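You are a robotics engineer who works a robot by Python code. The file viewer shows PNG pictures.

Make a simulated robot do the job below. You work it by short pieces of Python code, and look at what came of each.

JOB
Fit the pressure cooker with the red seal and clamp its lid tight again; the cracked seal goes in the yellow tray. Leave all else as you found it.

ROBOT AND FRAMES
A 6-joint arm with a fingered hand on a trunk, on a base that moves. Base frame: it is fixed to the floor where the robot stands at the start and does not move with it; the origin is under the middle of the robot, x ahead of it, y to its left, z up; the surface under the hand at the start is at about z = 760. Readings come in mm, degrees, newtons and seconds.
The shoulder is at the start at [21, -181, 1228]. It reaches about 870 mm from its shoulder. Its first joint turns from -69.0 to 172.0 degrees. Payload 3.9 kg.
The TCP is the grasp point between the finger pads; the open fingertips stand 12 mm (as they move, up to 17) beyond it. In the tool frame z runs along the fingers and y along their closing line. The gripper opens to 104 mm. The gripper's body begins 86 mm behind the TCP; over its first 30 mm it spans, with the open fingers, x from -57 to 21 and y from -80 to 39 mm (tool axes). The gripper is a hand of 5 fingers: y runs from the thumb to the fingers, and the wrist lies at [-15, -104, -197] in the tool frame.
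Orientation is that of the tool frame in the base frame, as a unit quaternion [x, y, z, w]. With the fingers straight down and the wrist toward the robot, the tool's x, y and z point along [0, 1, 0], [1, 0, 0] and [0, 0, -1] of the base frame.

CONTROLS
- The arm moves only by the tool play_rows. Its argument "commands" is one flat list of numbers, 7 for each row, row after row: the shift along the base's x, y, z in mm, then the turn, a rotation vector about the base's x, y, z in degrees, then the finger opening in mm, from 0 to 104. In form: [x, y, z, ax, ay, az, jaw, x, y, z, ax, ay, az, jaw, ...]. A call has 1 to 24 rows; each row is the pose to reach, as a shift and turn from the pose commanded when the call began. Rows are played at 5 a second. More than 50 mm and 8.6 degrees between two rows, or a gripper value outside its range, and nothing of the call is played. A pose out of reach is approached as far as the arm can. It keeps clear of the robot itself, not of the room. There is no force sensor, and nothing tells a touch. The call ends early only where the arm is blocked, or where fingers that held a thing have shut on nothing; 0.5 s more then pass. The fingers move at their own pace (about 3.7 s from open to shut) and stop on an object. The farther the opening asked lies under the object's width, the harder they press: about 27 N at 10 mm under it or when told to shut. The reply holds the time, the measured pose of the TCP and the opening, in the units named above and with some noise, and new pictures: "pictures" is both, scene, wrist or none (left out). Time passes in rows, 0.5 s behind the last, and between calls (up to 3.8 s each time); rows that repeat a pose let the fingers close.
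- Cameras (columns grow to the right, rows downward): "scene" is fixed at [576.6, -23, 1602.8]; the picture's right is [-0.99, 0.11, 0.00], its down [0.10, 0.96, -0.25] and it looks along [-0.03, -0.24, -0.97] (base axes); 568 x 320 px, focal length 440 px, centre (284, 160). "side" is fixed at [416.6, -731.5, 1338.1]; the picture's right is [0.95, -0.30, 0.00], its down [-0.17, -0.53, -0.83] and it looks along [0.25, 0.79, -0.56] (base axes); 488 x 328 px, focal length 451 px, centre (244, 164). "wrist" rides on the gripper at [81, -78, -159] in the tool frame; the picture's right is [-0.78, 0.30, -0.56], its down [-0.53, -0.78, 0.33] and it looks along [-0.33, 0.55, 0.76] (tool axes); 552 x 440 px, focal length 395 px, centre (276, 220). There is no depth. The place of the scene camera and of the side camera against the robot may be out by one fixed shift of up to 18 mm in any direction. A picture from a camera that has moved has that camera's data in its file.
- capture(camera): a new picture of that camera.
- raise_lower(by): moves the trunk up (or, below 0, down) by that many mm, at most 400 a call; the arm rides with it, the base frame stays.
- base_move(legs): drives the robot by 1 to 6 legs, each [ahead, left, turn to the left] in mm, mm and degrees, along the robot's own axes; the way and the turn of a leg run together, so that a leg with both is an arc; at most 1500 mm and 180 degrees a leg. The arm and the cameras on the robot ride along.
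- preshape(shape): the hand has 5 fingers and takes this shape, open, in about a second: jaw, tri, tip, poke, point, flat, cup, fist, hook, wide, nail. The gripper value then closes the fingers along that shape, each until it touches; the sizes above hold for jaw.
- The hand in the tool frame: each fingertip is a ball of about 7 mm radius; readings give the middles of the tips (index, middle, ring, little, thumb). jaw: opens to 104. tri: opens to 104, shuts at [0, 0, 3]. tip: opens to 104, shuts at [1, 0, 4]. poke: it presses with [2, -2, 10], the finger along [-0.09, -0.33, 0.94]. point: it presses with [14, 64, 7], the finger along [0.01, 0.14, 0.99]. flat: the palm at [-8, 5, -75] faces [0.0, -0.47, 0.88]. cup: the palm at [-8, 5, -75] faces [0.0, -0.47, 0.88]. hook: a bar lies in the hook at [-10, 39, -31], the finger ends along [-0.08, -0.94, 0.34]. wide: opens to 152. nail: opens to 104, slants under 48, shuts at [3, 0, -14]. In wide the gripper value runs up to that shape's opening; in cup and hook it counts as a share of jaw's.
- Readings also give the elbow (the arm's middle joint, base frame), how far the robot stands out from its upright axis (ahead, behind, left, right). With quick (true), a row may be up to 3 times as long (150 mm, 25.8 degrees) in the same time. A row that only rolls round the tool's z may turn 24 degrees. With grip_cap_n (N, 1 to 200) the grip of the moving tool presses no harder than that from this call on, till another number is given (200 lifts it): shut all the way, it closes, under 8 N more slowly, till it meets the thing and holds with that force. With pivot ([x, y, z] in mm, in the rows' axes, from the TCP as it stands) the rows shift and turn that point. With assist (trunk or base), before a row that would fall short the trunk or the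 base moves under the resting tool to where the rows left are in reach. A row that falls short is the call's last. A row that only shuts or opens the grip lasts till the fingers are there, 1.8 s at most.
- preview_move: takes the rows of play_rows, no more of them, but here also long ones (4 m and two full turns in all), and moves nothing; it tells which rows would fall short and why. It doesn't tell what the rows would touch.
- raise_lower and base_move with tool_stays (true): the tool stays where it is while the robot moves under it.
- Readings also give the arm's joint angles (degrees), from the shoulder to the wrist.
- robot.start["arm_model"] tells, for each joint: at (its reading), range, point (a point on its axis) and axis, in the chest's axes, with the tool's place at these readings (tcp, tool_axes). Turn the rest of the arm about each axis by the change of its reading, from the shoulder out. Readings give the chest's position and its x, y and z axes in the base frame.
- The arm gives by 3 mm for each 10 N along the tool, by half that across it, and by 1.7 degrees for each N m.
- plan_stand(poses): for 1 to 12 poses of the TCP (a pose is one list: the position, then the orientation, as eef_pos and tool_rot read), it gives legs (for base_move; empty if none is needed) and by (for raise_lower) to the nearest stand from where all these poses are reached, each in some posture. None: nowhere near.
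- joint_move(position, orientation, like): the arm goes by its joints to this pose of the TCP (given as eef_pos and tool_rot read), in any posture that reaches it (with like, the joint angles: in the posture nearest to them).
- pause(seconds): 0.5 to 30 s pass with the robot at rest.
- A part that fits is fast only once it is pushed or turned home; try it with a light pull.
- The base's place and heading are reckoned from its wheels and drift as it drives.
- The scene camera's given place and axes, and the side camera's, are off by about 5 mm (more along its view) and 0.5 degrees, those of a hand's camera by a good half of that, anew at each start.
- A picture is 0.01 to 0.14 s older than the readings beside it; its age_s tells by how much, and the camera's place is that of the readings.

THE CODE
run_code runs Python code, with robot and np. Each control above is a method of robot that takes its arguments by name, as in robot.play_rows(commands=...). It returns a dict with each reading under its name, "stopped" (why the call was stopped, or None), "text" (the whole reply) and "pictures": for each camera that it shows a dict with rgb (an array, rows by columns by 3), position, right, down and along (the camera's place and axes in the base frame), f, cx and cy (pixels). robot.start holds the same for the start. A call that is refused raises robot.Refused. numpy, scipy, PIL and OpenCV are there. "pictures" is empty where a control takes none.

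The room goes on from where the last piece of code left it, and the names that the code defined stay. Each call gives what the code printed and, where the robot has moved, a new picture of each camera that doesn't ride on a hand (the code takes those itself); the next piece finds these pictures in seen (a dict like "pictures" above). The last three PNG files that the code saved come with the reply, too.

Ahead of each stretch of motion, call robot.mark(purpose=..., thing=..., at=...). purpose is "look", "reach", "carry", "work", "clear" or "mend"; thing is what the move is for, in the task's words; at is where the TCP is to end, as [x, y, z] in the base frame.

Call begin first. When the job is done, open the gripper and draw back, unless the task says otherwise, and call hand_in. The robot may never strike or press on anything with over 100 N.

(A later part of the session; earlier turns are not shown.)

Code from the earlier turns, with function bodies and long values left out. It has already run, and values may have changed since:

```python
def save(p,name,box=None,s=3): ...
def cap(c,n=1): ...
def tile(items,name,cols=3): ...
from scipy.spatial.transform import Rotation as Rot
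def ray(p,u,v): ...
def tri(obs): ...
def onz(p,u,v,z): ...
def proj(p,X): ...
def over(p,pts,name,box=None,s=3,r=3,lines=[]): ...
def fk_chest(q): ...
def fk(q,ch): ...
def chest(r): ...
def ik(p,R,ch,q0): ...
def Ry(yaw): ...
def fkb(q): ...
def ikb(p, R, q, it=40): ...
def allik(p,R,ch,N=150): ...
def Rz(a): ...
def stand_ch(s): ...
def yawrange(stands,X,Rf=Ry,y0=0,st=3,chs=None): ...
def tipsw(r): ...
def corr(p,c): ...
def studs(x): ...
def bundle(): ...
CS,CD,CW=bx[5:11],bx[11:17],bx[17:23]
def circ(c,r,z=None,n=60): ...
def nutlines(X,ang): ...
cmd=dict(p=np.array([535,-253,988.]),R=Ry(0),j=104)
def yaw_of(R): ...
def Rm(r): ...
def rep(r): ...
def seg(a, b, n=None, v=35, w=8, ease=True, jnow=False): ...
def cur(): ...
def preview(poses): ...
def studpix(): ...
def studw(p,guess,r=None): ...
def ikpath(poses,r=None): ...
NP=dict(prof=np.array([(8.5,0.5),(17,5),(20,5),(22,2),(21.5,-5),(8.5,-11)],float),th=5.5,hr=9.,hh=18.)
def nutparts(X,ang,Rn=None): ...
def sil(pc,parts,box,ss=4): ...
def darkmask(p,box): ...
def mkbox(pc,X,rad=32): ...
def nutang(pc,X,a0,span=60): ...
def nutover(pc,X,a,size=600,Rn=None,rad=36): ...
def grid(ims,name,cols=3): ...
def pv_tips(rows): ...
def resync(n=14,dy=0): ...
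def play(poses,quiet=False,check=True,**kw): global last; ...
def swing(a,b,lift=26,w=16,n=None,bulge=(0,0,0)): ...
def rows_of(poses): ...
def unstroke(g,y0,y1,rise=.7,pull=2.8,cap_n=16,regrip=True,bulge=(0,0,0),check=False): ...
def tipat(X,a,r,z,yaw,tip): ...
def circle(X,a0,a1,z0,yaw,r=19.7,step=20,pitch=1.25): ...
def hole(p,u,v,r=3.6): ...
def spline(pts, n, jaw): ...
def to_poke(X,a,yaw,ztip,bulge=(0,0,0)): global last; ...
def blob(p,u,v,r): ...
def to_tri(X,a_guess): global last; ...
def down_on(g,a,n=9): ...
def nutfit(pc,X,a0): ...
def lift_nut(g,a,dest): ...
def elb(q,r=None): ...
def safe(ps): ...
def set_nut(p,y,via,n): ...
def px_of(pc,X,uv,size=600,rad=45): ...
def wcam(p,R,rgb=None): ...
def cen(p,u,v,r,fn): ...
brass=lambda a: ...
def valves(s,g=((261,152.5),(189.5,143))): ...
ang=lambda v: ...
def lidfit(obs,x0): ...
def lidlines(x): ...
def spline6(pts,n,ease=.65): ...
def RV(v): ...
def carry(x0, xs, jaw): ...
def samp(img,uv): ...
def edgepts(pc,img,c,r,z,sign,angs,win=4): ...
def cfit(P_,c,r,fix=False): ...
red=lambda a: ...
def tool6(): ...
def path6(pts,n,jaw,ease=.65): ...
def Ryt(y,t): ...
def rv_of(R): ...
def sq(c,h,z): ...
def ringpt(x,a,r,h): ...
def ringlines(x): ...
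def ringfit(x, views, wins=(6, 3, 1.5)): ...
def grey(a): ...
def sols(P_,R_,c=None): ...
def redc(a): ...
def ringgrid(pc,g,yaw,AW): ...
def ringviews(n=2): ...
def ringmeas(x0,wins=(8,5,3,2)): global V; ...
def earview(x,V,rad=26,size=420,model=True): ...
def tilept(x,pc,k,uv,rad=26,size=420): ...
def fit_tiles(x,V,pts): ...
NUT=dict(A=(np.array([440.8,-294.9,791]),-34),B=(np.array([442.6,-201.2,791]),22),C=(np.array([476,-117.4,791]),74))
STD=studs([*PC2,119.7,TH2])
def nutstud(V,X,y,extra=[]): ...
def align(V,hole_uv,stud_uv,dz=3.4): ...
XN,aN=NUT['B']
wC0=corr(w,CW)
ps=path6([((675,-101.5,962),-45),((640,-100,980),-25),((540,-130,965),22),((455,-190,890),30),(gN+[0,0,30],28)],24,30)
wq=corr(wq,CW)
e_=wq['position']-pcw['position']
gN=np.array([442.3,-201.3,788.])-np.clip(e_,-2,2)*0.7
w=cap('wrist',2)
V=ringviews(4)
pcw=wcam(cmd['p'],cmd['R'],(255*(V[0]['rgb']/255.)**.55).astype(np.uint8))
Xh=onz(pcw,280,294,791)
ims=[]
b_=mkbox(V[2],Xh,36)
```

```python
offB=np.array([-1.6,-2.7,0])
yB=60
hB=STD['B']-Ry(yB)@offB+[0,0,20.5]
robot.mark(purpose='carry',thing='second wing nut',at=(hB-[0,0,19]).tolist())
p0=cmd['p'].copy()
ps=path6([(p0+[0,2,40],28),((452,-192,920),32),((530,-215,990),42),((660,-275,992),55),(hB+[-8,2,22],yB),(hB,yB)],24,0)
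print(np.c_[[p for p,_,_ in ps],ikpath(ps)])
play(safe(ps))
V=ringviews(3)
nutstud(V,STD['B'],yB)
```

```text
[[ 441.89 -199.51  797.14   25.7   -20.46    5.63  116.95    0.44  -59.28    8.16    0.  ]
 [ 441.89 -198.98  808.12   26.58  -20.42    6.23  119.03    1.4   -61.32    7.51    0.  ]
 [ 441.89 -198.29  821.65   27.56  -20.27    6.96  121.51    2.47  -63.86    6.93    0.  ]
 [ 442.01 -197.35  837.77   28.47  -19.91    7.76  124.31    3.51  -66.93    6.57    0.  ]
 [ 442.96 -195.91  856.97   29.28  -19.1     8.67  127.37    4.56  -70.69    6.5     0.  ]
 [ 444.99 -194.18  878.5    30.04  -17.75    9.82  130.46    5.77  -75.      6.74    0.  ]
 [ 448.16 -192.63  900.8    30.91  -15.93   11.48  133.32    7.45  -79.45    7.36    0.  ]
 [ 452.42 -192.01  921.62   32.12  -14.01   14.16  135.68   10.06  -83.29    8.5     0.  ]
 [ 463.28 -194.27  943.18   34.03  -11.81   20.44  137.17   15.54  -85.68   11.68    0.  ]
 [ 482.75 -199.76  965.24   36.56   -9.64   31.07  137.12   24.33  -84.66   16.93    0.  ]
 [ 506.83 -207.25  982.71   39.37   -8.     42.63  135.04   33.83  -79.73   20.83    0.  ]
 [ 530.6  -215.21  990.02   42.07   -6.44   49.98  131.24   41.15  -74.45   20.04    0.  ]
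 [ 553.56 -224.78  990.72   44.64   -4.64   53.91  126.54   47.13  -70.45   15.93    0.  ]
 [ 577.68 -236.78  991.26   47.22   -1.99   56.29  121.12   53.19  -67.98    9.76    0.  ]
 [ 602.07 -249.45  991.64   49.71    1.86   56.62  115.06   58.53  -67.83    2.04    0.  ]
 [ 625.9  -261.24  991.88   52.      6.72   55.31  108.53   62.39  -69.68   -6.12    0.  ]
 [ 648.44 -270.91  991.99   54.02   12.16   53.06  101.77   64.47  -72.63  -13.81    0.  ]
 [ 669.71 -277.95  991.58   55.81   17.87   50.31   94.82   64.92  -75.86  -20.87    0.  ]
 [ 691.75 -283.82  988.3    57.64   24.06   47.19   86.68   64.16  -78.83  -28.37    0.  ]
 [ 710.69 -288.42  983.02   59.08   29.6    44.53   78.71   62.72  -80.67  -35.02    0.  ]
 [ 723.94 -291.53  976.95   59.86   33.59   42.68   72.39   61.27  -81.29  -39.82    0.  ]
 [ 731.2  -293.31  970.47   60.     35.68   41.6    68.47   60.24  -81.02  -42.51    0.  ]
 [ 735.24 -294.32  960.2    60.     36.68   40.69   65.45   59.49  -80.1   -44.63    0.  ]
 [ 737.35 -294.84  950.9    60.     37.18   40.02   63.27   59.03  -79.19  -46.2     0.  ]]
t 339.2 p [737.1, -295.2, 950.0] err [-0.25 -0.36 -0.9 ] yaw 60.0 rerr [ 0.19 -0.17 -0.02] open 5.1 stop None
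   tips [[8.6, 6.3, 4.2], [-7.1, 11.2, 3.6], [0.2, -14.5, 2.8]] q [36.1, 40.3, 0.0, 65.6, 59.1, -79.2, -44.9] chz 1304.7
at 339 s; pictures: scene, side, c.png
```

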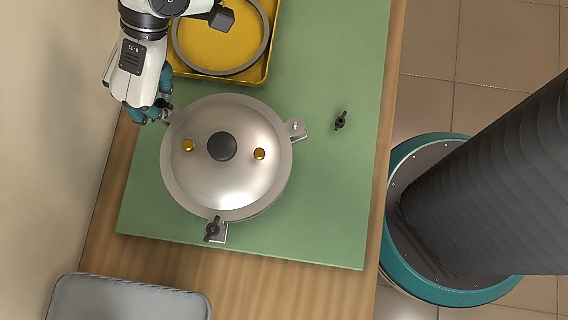

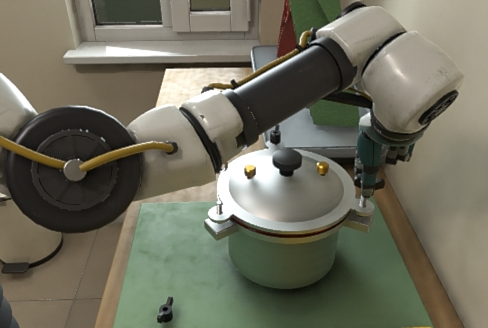

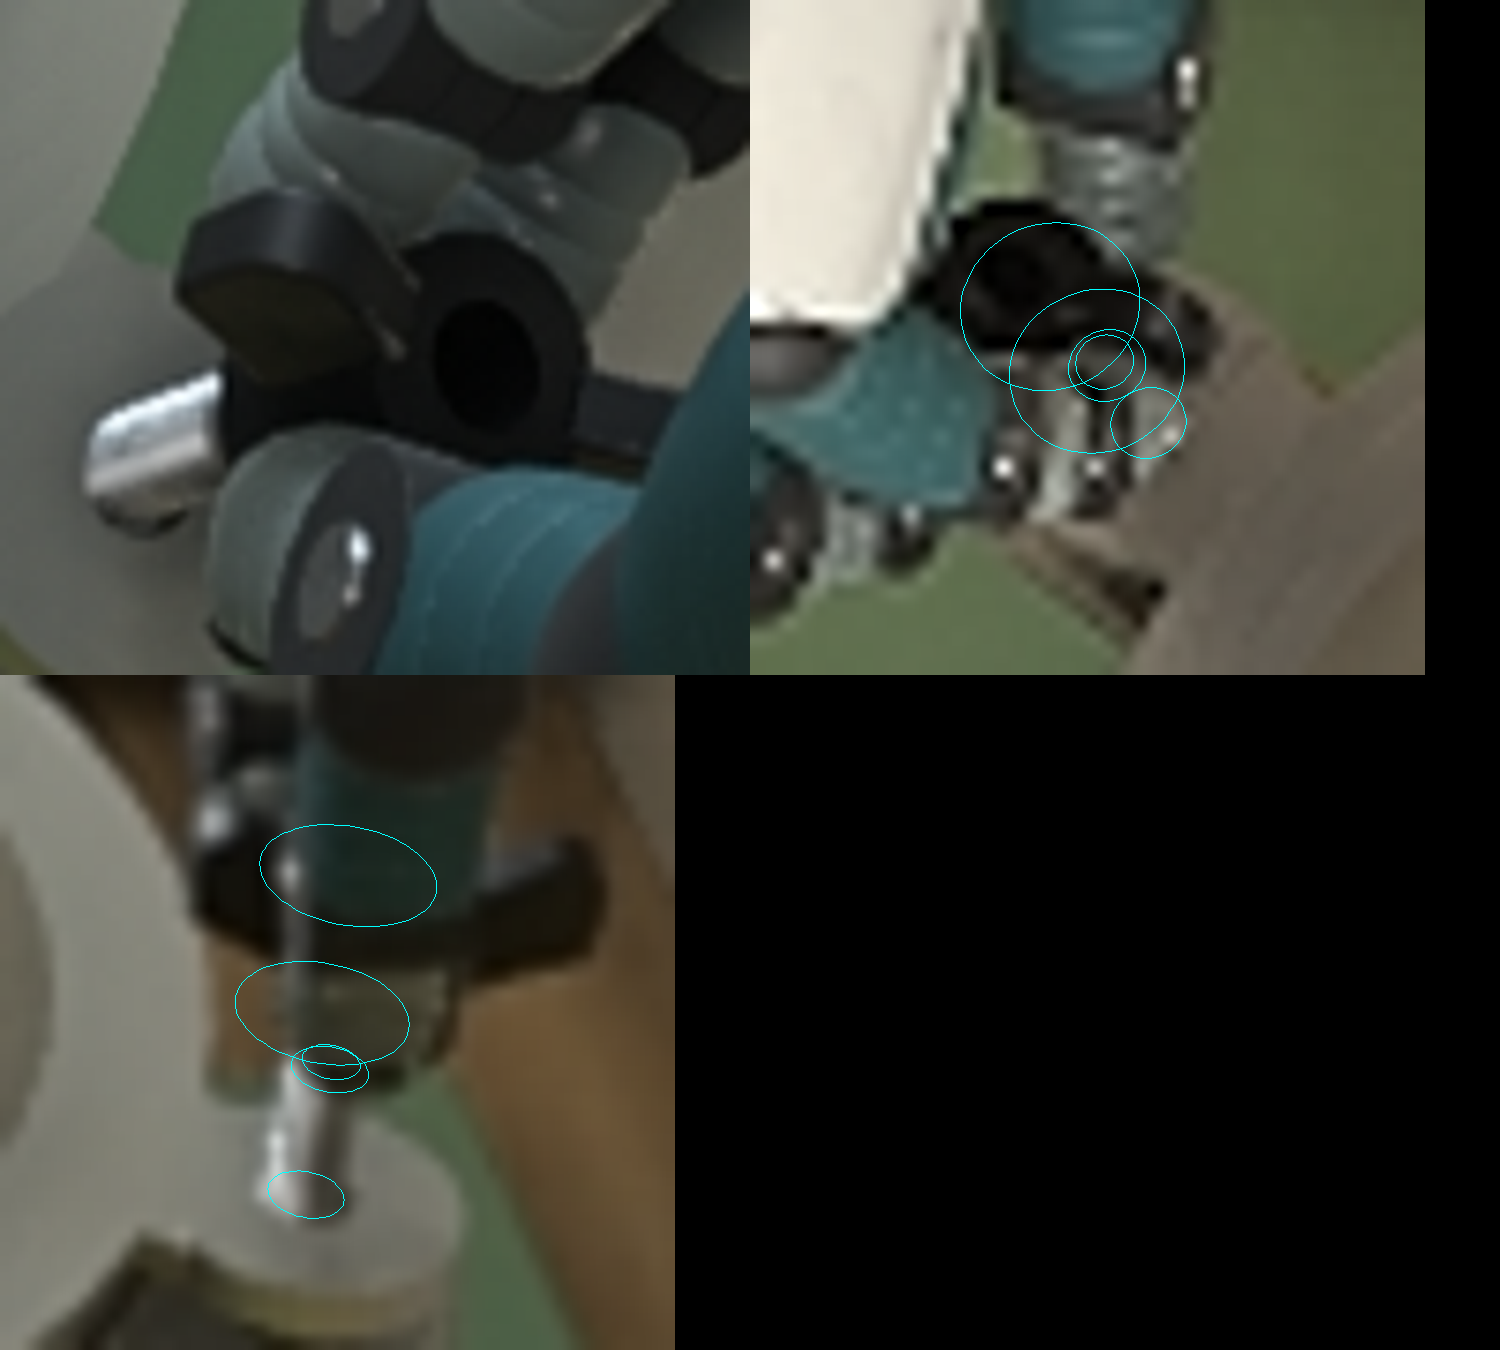

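```python
Xn,Xs=align(V,(487,367),(135,472),dz=2.2)
print(cmd['R'].T@(Xn-cmd['p']))
```

```text
nut [ 737.38 -297.94  953.1 ] rel [ 0.03 -3.1   2.2 ] stud [ 733.37 -297.79  912.5 ] diff [-4.01  0.15]
[-1.58 -2.67 -2.2 ]
at 339 s; pictures: c.png
```

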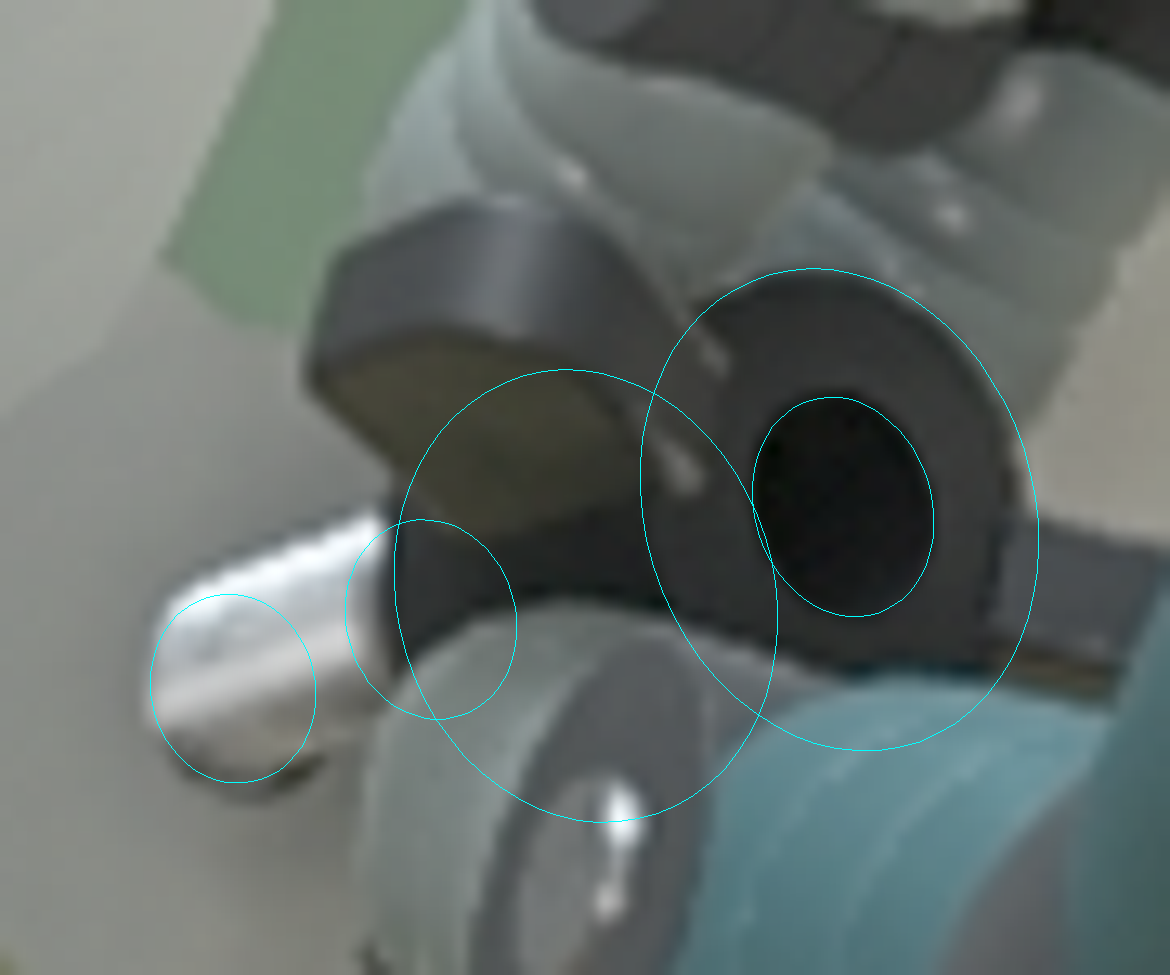

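```python
play(seg(cur(),(cmd['p']+[-3.8,0.2,-2.7],yB,0),n=2),check=False)
V=ringviews(3)
nutstud(V,STD['B'],yB)
```

```text
t 340.0 p [735.3, -294.7, 948.7] err [ 1.75 -0.06  0.5 ] yaw 60.0 rerr [ 0.19 -0.17 -0.02] open 4.7 stop None
   tips [[8.6, 6.3, 4.2], [-7.1, 11.2, 3.6], [0.2, -14.5, 2.8]] q [34.7, 40.6, 0.0, 66.9, 59.7, -78.8, -44.2] chz 1304.7
at 340 s; pictures: scene, side, c.png
```

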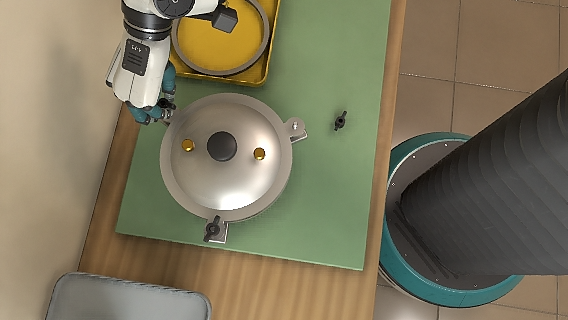

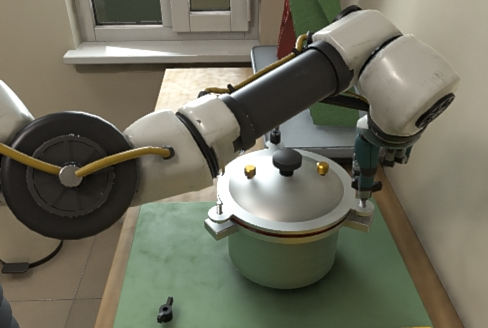

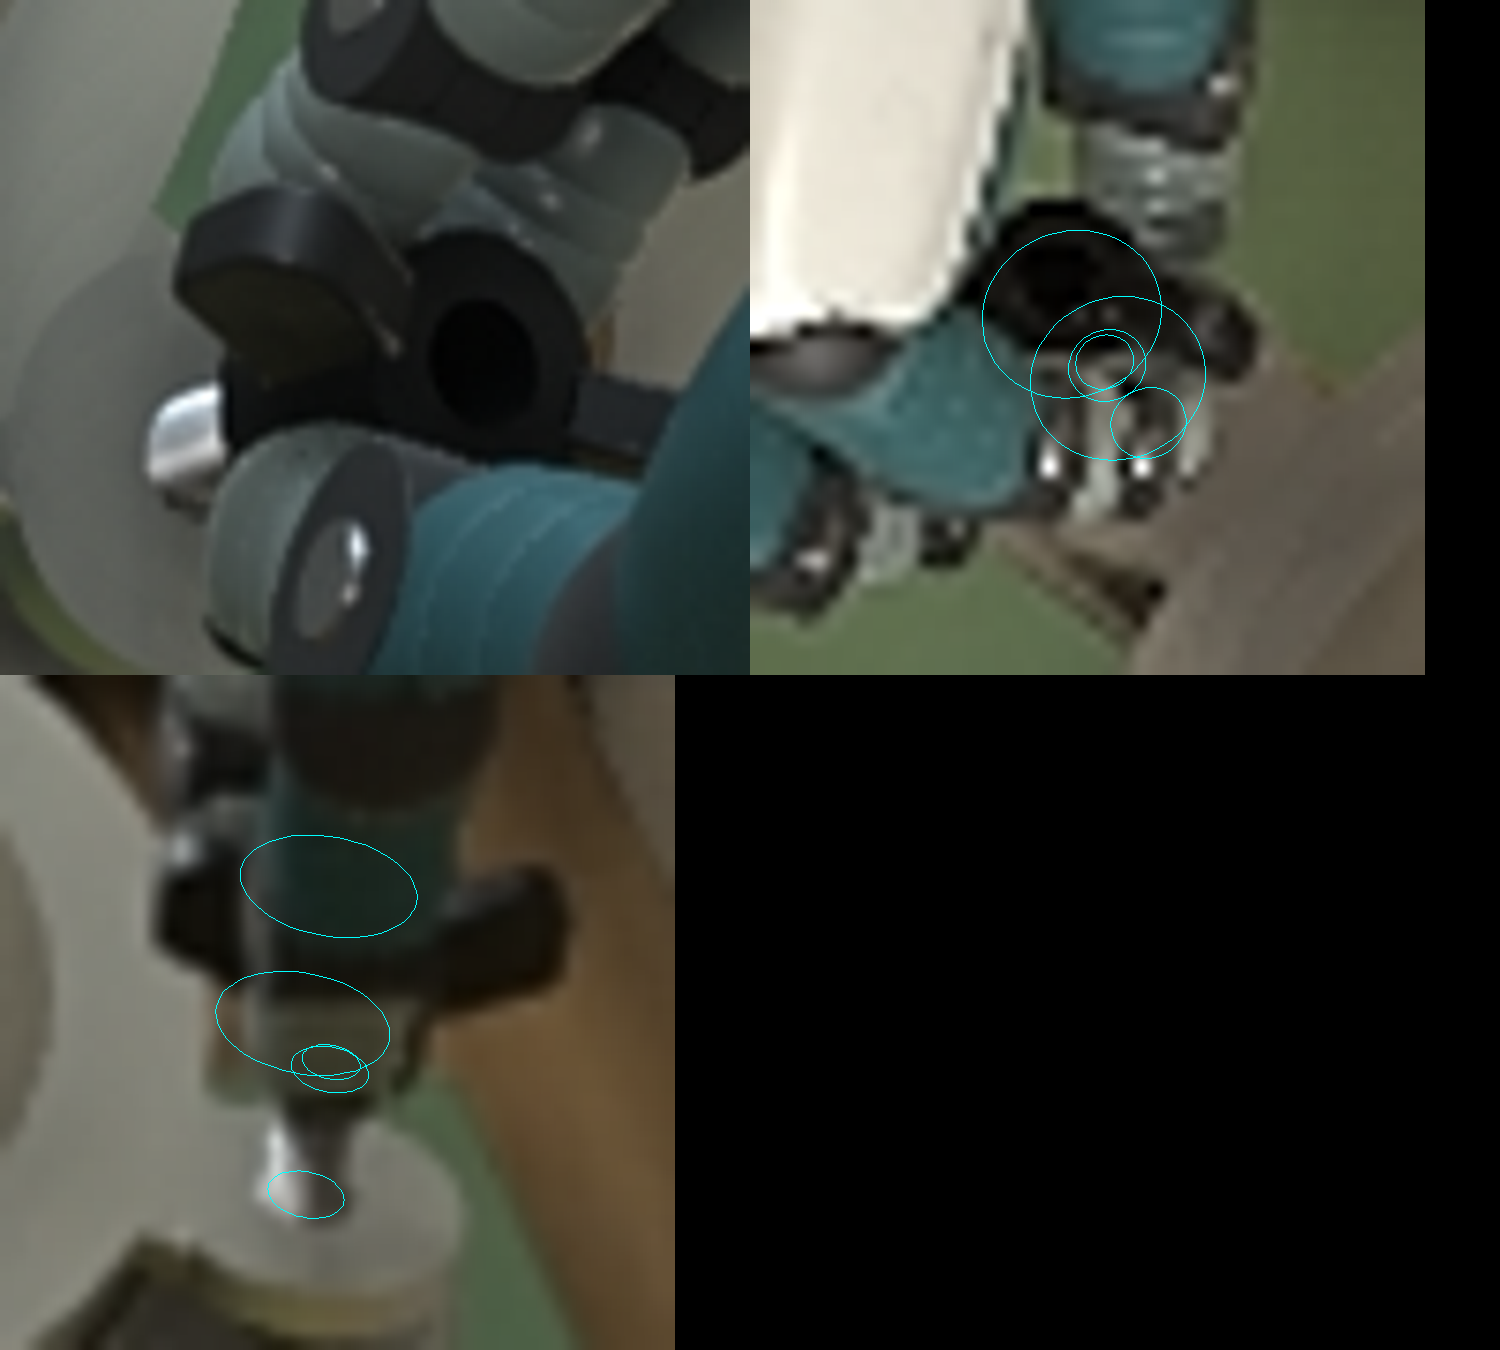

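```python
Xn,Xs=align(V,(483,362),(197,453),dz=2.2)
print(cmd['R'].T@(Xn-cmd['p']))
```

```text
nut [ 733.32 -297.41  950.4 ] rel [-0.23 -2.77  2.2 ] stud [ 733.44 -296.85  912.5 ] diff [0.12 0.56]
[-1.18 -2.51 -2.2 ]
at 340 s; pictures: c.png
```

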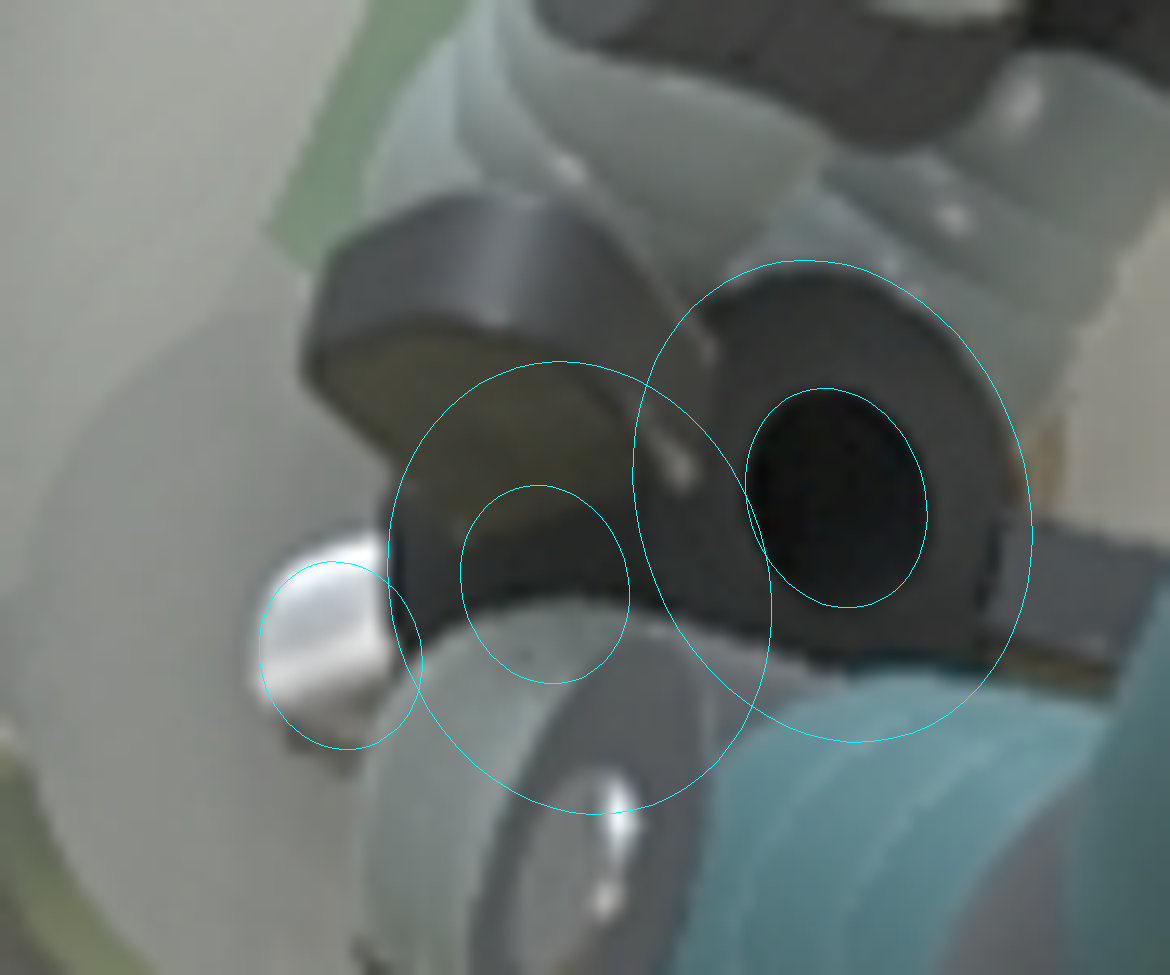

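```python
V0=V
play(seg(cur(),(cmd['p']+[0.1,0.5,-7],yB,0),n=3,ease=False),check=False)
V=ringviews(3)
nutstud(V,STD['B'],yB,extra=[V0[0]])
```

```text
t 341.0 p [734.2, -294.7, 940.4] err [ 0.55 -0.56 -0.8 ] yaw 60.0 rerr [ 0.08 -0.14 -0.02] open 6.2 stop None
   tips [[8.6, 6.3, 4.2], [-7.8, 9.7, 4.2], [0.2, -14.5, 2.8]] q [34.6, 40.1, 0.0, 66.3, 59.3, -78.2, -44.7] chz 1304.7
at 341 s; pictures: scene, side, c.png
```

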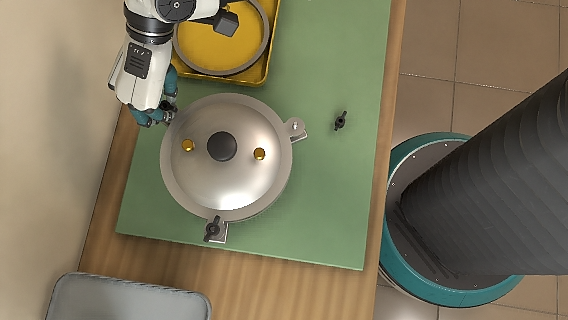

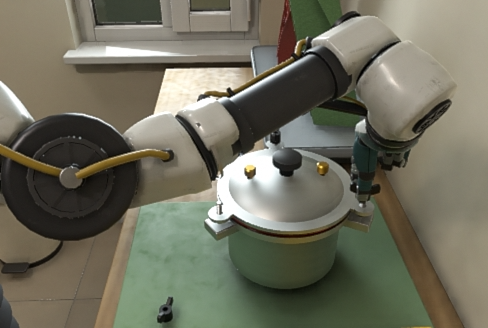

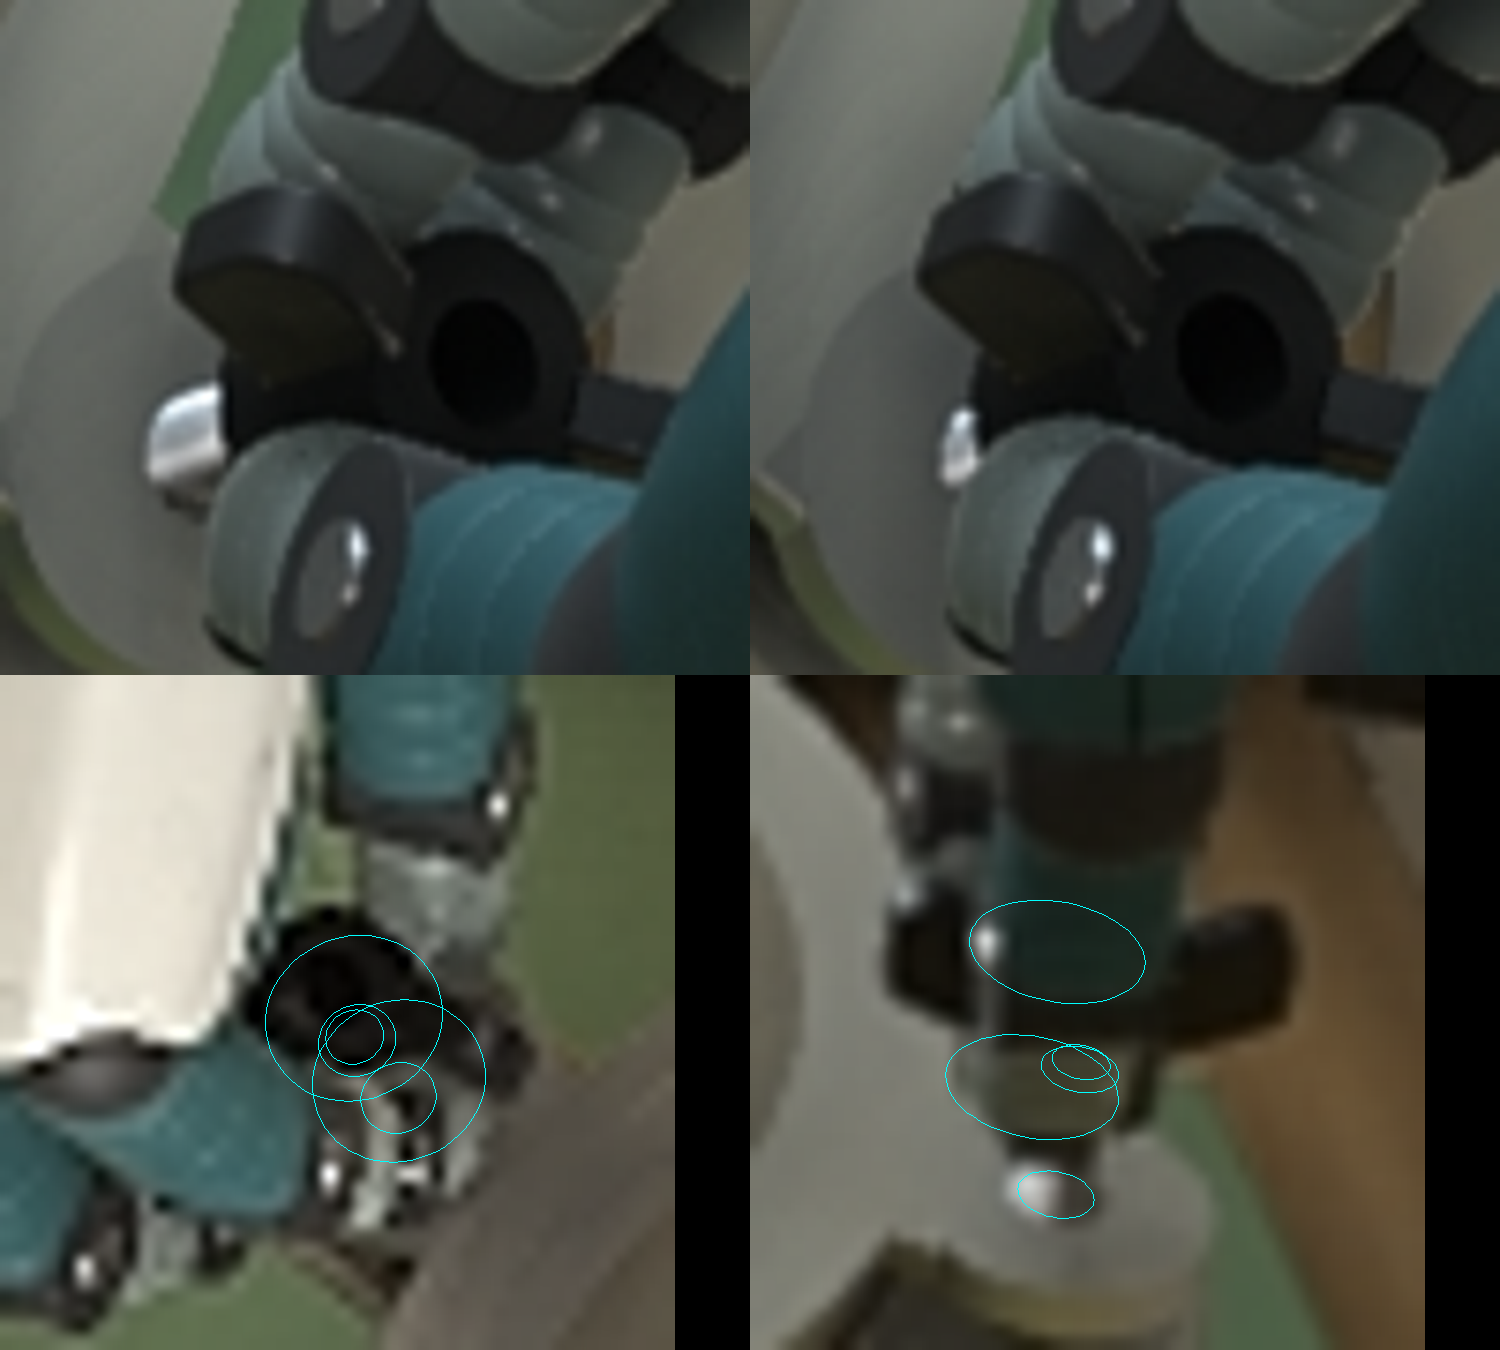

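```python
def turn_rows(c0,c1,off,y0,y1,zs,n=None,jaw=0):
    n=n or int(np.ceil(abs(y1-y0)/8))+1
    st=np.ones(n);st[0]=st[-1]=.5;s=np.cumsum(st)/st.sum()
    out=[]
    for i,k in enumerate(s):
        y=y0+(y1-y0)*k;c=np.array(c0)+(np.array(c1)-np.array(c0))*k
        out.append((np.r_[c[:2],zs[min(i,len(zs)-1)]]-Ry(y)@off,Ry(y),jaw))
    return out
offB=np.array([-1.0,-2.3,0])
c0=(cmd['p']+cmd['R']@offB)[:2];print(c0)
robot.mark(purpose='work',thing='far wing nut',at=[737,-298,931])
ps=turn_rows(c0,(735.3,-297.7),offB,60,-60,[938,935,932.5,931.2,931])
play(safe(ps),grip_cap_n=14)
V0=ringviews(2)
play(seg(cur(),(cmd['p']+[0,0,4.5],-60,0),n=2),check=False)
V=ringviews(2)
nutstud(V,STD['B'],yB,extra=[V0[0]])
```

```text
[ 733.37 -296.64]
t 344.6 p [736.4, -297.7, 931.7] err [-0.92  1.49  0.7 ] yaw -60.1 rerr [-0.1  -0.5  -0.09] open 6.8 stop None
   tips [[10.3, 7.8, 3.5], [-5.6, 10.7, 4.1], [1.7, -13.6, 2.6]] q [40.1, 17.1, 0.0, 57.3, -23.6, -90.7, 78.4] chz 1305.0
t 345.2 p [736.3, -297.6, 931.9] err [-1.02  1.59 -3.6 ] yaw -60.2 rerr [-0.02 -0.36 -0.2 ] open 6.8 stop None
   tips [[10.3, 7.8, 3.5], [-5.6, 10.7, 4.1], [1.7, -13.6, 2.6]] q [40.3, 17.1, 0.0, 57.2, -23.7, -90.9, 78.3] chz 1305.0
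at 345 s; pictures: scene, side, c.png
```

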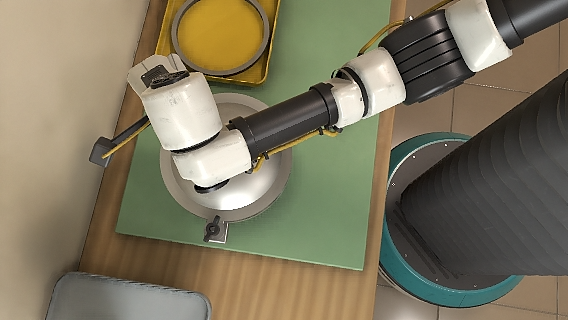

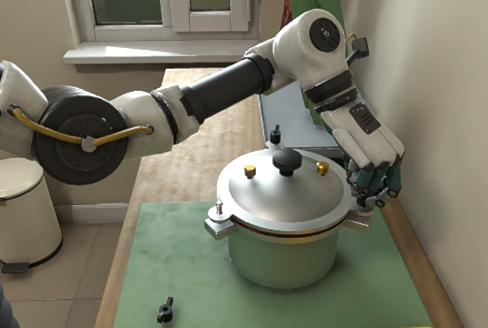

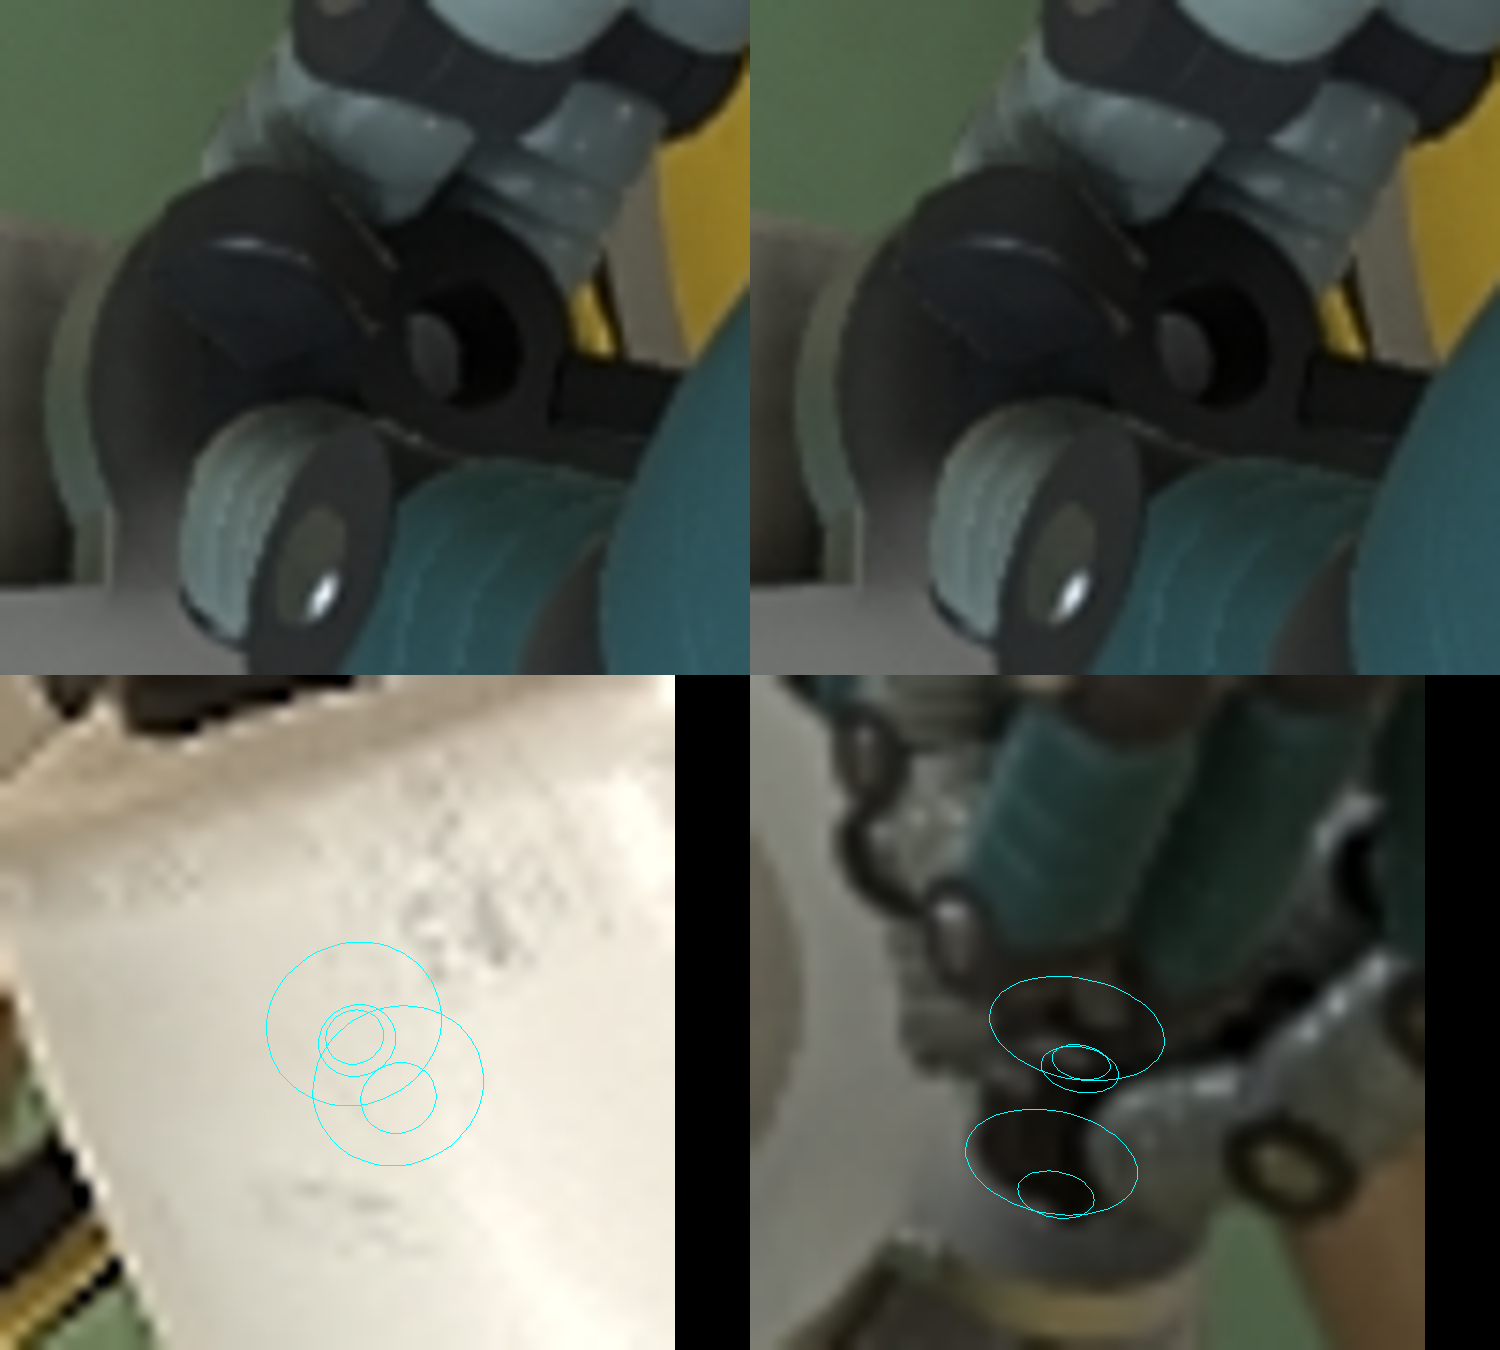

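```python
XN,aN=NUT['A']
print([nutfit(pc,XN,aN) for pc in V[2:]])
gN=np.array([XN[0],XN[1],788.])
robot.mark(purpose='clear',thing='far wing nut',at=[737,-297,962])
play([(cmd['p']+[0,0,-2.5],cmd['R'],30)],quiet=True)
w=cap('wrist',1);wB0=corr(w,CW)
print('B',nutfit(wB0,STD['B']+[0,0,4.7],-58))
robot.mark(purpose='reach',thing='third wing nut',at=gN.tolist())
p0=cmd['p'].copy()
ps=path6([((p0[0],p0[1],962),-60),((690,-308,985),-48),((530,-310,975),-22),((448,-297,890),-22),(gN+[0,0,30],-28)],24,30)
print(np.c_[[p for p,_,_ in ps],ikpath(ps),[elb(q[1:7]) for q in ikpath(ps)]])
play(safe(ps))
V=ringviews(2)
for pc in V: print(nutfit(pc,XN,aN))
print('cmd frame',nutfit(wcam(cmd['p'],cmd['R'],V[0]['rgb']),XN,aN))
grid([nutover(V[0],*nutfit(V[0],XN,aN)),nutover(V[2],*nutfit(V[2],XN,aN)),nutover(V[1],*nutfit(V[1],STD['B']+[0,0,4.7],-58)),nutover(V[2],*nutfit(V[1],STD['B']+[0,0,4.7],-58))],'c.png',2)
print('B scene',nutfit(V[1],STD['B']+[0,0,4.7],-58),'C scene',nutfit(V[1],STD['C']+[0,0,4.7],-32))
```

```text
[(array([ 439.86, -298.64,  791.  ]), np.float64(-29.255620437649057))]
B (array([ 739.02, -296.51,  935.1 ]), np.float64(-53.02783534234937))
[[ 737.32 -299.19  941.9   -60.     40.81   17.72   57.58  -22.82  -91.64   77.16    0.    384.98]
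 [ 737.32 -299.19  952.57  -60.     41.23   17.93   58.84  -22.74  -93.09   76.31    0.    386.77]
 [ 737.3  -299.2   962.45  -60.     41.68   18.12   59.91  -22.7   -94.39   75.53    0.    388.53]
 [ 730.86 -300.85  971.41  -58.23   39.98   18.75   64.53  -21.7   -96.21   73.18    0.    386.06]
 [ 714.07 -304.64  980.02  -53.78   35.37   20.19   73.95  -19.04  -98.76   68.83    0.    378.65]
 [ 693.   -307.84  984.88  -48.64   30.01   21.93   83.66  -15.72 -100.87   65.02    0.    370.78]
 [ 673.53 -308.43  984.88  -44.53   25.36   23.18   91.06  -13.1  -102.08   62.87    0.    363.85]
 [ 651.46 -308.9   984.38  -39.85   20.19   24.81   98.78   -9.94 -102.97   61.06    0.    358.34]
 [ 627.3  -309.29  983.45  -34.9    14.55   26.91  106.53   -6.35 -103.43   59.96    0.    355.7 ]
 [ 601.97 -309.6   982.05  -30.11    8.6    29.44  113.92   -2.67 -103.34   59.91    0.    357.07]
 [ 576.61 -309.83  980.19  -26.      2.57   32.19  120.56    0.54 -102.74   60.98    0.    362.25]
 [ 552.48 -309.96  977.86  -23.12   -3.05   34.54  126.12    2.48 -101.97   62.85    0.    368.44]
 [ 530.81 -310.    975.12  -22.     -7.47   35.32  130.29    2.36 -101.8    64.57    0.    369.74]
 [ 510.1  -308.85  967.71  -22.    -10.85   33.05  132.96   -0.61 -101.67   64.47    0.    357.81]
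 [ 489.43 -305.97  952.88  -22.    -13.97   27.95  134.14   -5.84 -100.03   62.15    0.    332.16]
 [ 471.31 -302.51  934.06  -22.    -16.84   22.09  133.95  -11.3   -96.79   59.38    0.    302.37]
 [ 457.62 -299.42  914.27  -22.    -19.33   17.17  132.7   -15.61  -92.66   57.52    0.    277.54]
 [ 449.49 -297.39  895.92  -22.    -21.13   13.96  130.8   -18.34  -88.66   56.89    0.    261.86]
 [ 446.16 -296.5   879.85  -22.24  -22.13   12.14  128.52  -19.97  -85.38   57.21    0.    253.18]
 [ 443.85 -295.83  864.26  -23.25  -22.6    10.39  125.94  -21.77  -82.71   58.22    0.    244.28]
 [ 442.26 -295.36  849.74  -24.62  -22.74    8.89  123.3   -23.49  -80.53   59.67    0.    236.38]
 [ 441.33 -295.07  836.91  -25.97  -22.7     7.76  120.84  -24.93  -78.78   61.28    0.    230.19]
 [ 440.9  -294.93  826.24  -27.13  -22.56    6.98  118.7   -26.04  -77.42   62.78    0.    225.75]
 [ 440.8  -294.9   818.    -28.    -22.41    6.48  117.    -26.82  -76.4    64.      0.    222.78]]
t 352.0 p [440.8, -295.2, 816.5] err [ 0.  -0.3 -1.5] yaw -28.2 rerr [ 0.2   0.12 -0.25] open 30.2 stop None
   tips [[9.3, 22.7, 3.6], [-8.8, 21.6, 3.7], [0.2, -23.0, 2.8]] q [-21.7, 5.4, 0.0, 116.6, -27.7, -76.7, 63.5] chz 1304.0
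(array([ 440.77, -295.62,  791.  ]), np.float64(-34.10507455839059))
(array([ 439.52, -295.84,  791.  ]), np.float64(-35.05860267699499))
(array([ 437.58, -305.54,  791.  ]), np.float64(-16.76686271636075))
cmd frame (array([ 440.63, -295.42,  791.  ]), np.float64(-33.26054512520529))
B scene (array([ 736.84, -298.32,  935.1 ]), np.float64(-56.56517903856848)) C scene (array([ 676.72, -100.22,  935.1 ]), np.float64(-31.96362598782706))
at 352 s; pictures: scene, side, c.png
```

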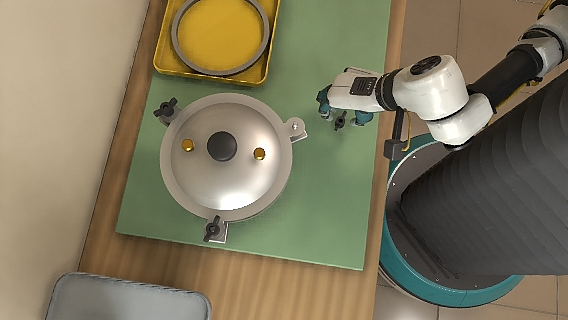

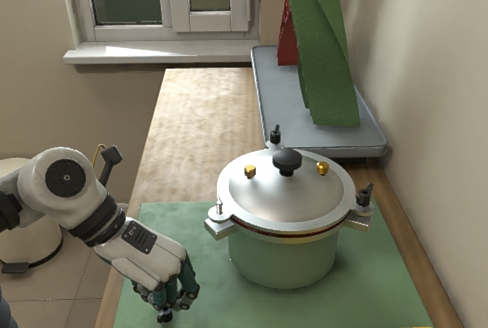

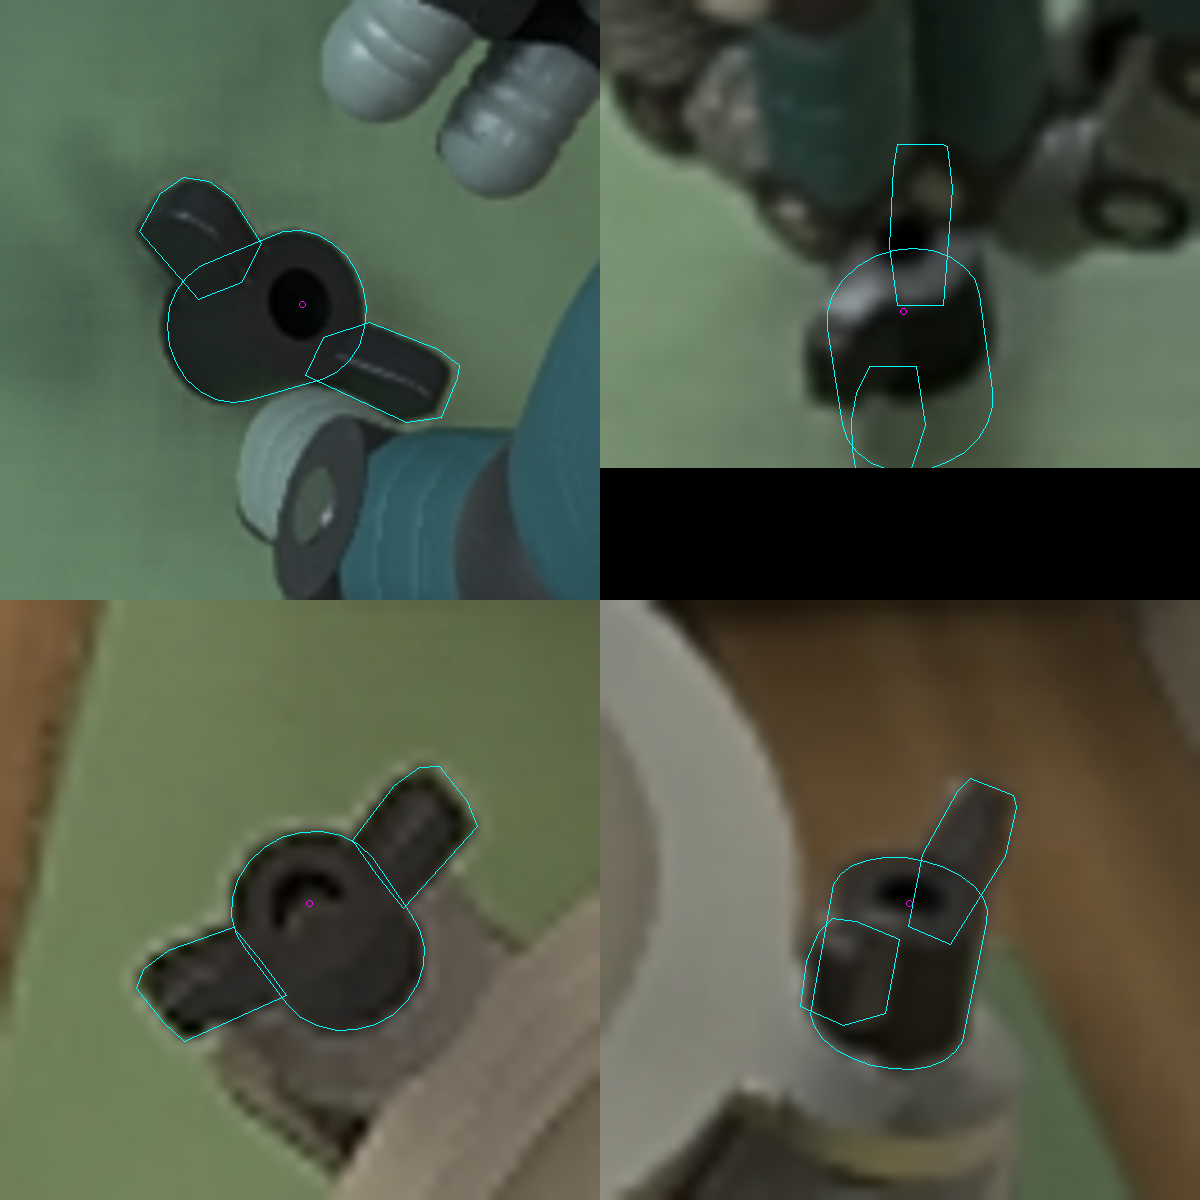

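```python
gN=np.array([440.1,-295.5,788.5])
play(safe(seg(cur(),(gN,-32,30),n=5)),check=False)
play([(cmd['p'],cmd['R'],0)],grip_cap_n=12)
V=ringviews(3)
pcw=wcam(cmd['p'],cmd['R'],(255*(V[0]['rgb']/255.)**.55).astype(np.uint8))
over(pcw,[],'c.png',(215,245,315,335),7.5)
yA=42
for yA in (40,):
    hA=STD['A']+[0,0,20.5]
    p0=cmd['p'].copy()
    ps=path6([(p0+[0,0,40],-27),((446,-298,915),0),((490,-280,968),28),(hA+[-6,-2,18],yA),(hA,yA)],20,0)
    print(np.c_[[p for p,_,_ in ps],ikpath(ps),[elb(q[1:7]) for q in ikpath(ps)]])
```

```text
t 353.3 p [439.4, -295.3, 788.0] err [-0.7  0.2 -0.5] yaw -32.3 rerr [-0.4  -0.22 -0.26] open 30.2 stop None
   tips [[9.3, 22.7, 3.6], [-8.8, 21.6, 3.7], [0.2, -23.0, 2.8]] q [-20.9, 4.0, 0.0, 110.1, -31.0, -73.4, 69.3] chz 1304.1
t 355.1 p [439.6, -295.3, 788.0] err [-0.5  0.2 -0.5] yaw -32.1 rerr [-0.35 -0.32 -0.1 ] open 9.3 stop None
   tips [[9.8, 10.4, 4.7], [-10.3, 10.9, 3.3], [-0.3, -13.6, 2.8]] q [-20.9, 4.0, 0.0, 110.1, -31.0, -73.4, 69.3] chz 1304.1
[[ 440.1  -295.5   795.89  -31.32  -21.13    5.21  111.74  -29.03  -74.49   68.14    0.    214.05]
 [ 440.1  -295.5   805.84  -30.25  -21.43    5.68  113.88  -28.17  -75.62   66.5     0.    217.02]
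 [ 440.1  -295.5   817.93  -28.68  -21.81    6.39  116.49  -26.96  -76.89   64.39    0.    221.44]
 [ 440.11 -295.51  831.39  -26.48  -22.3     7.44  119.42  -25.31  -78.14   61.9     0.    227.9 ]
 [ 440.34 -295.72  846.3   -23.27  -23.01    9.21  122.76  -22.85  -79.27   58.99    0.    238.51]
 [ 440.96 -296.22  862.51  -18.92  -24.04   12.12  126.44  -19.26  -80.21   56.      0.    255.57]
 [ 442.01 -296.89  879.29  -13.61  -25.48   16.61  130.23  -14.47  -80.77   53.72    0.    281.09]
 [ 443.49 -297.56  895.73   -7.7   -27.55   23.15  133.81   -8.67  -80.5    53.19    0.    316.66]
 [ 445.36 -297.97  910.81   -1.74  -30.6    32.23  136.83   -2.52  -78.61   55.55    0.    362.31]
 [ 448.37 -297.55  924.59    3.88  -35.43   45.37  138.99    2.97  -74.01   62.75    0.    418.86]
 [ 454.56 -295.49  938.71    9.47  -40.19   59.22  140.41    8.44  -67.16   70.12   18.46  463.8 ]
 [ 463.2  -292.07  951.47   14.96  -36.55   58.7   142.77   20.12  -65.71   58.55   68.34  461.52]
 [ 473.3  -287.73  961.23   20.24  -37.64   66.67  142.96   25.39  -59.52   57.66   87.97  481.2 ]
 [ 483.87 -282.91  966.85   25.23  -32.13   71.49  141.77   33.4   -56.19   52.24   89.39  490.88]
 [ 494.99 -277.09  968.23   30.07  -47.33   99.86  140.57   35.6   -28.15   63.53  178.59  513.11]
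 [ 510.31 -266.29  968.64   35.46  -14.34   53.88  137.46   51.78  -67.31   17.35  120.24  444.83]
 [ 523.38 -257.05  968.86   39.12  -27.13   74.91  131.74   42.61  -48.01   37.87   33.25  497.2 ]
 [ 530.3  -253.31  968.43   40.    -25.31   74.08  129.38   40.06  -48.24   38.07    4.64  495.98]
 [ 533.67 -252.05  959.85   40.    -20.47   65.46  128.1    40.61  -54.48   30.41    0.    478.44]
 [ 535.29 -251.7   950.9    40.    -18.15   60.26  126.93   40.26  -57.51   25.91    0.    464.68]]
at 355 s; pictures: scene, side, c.png
```

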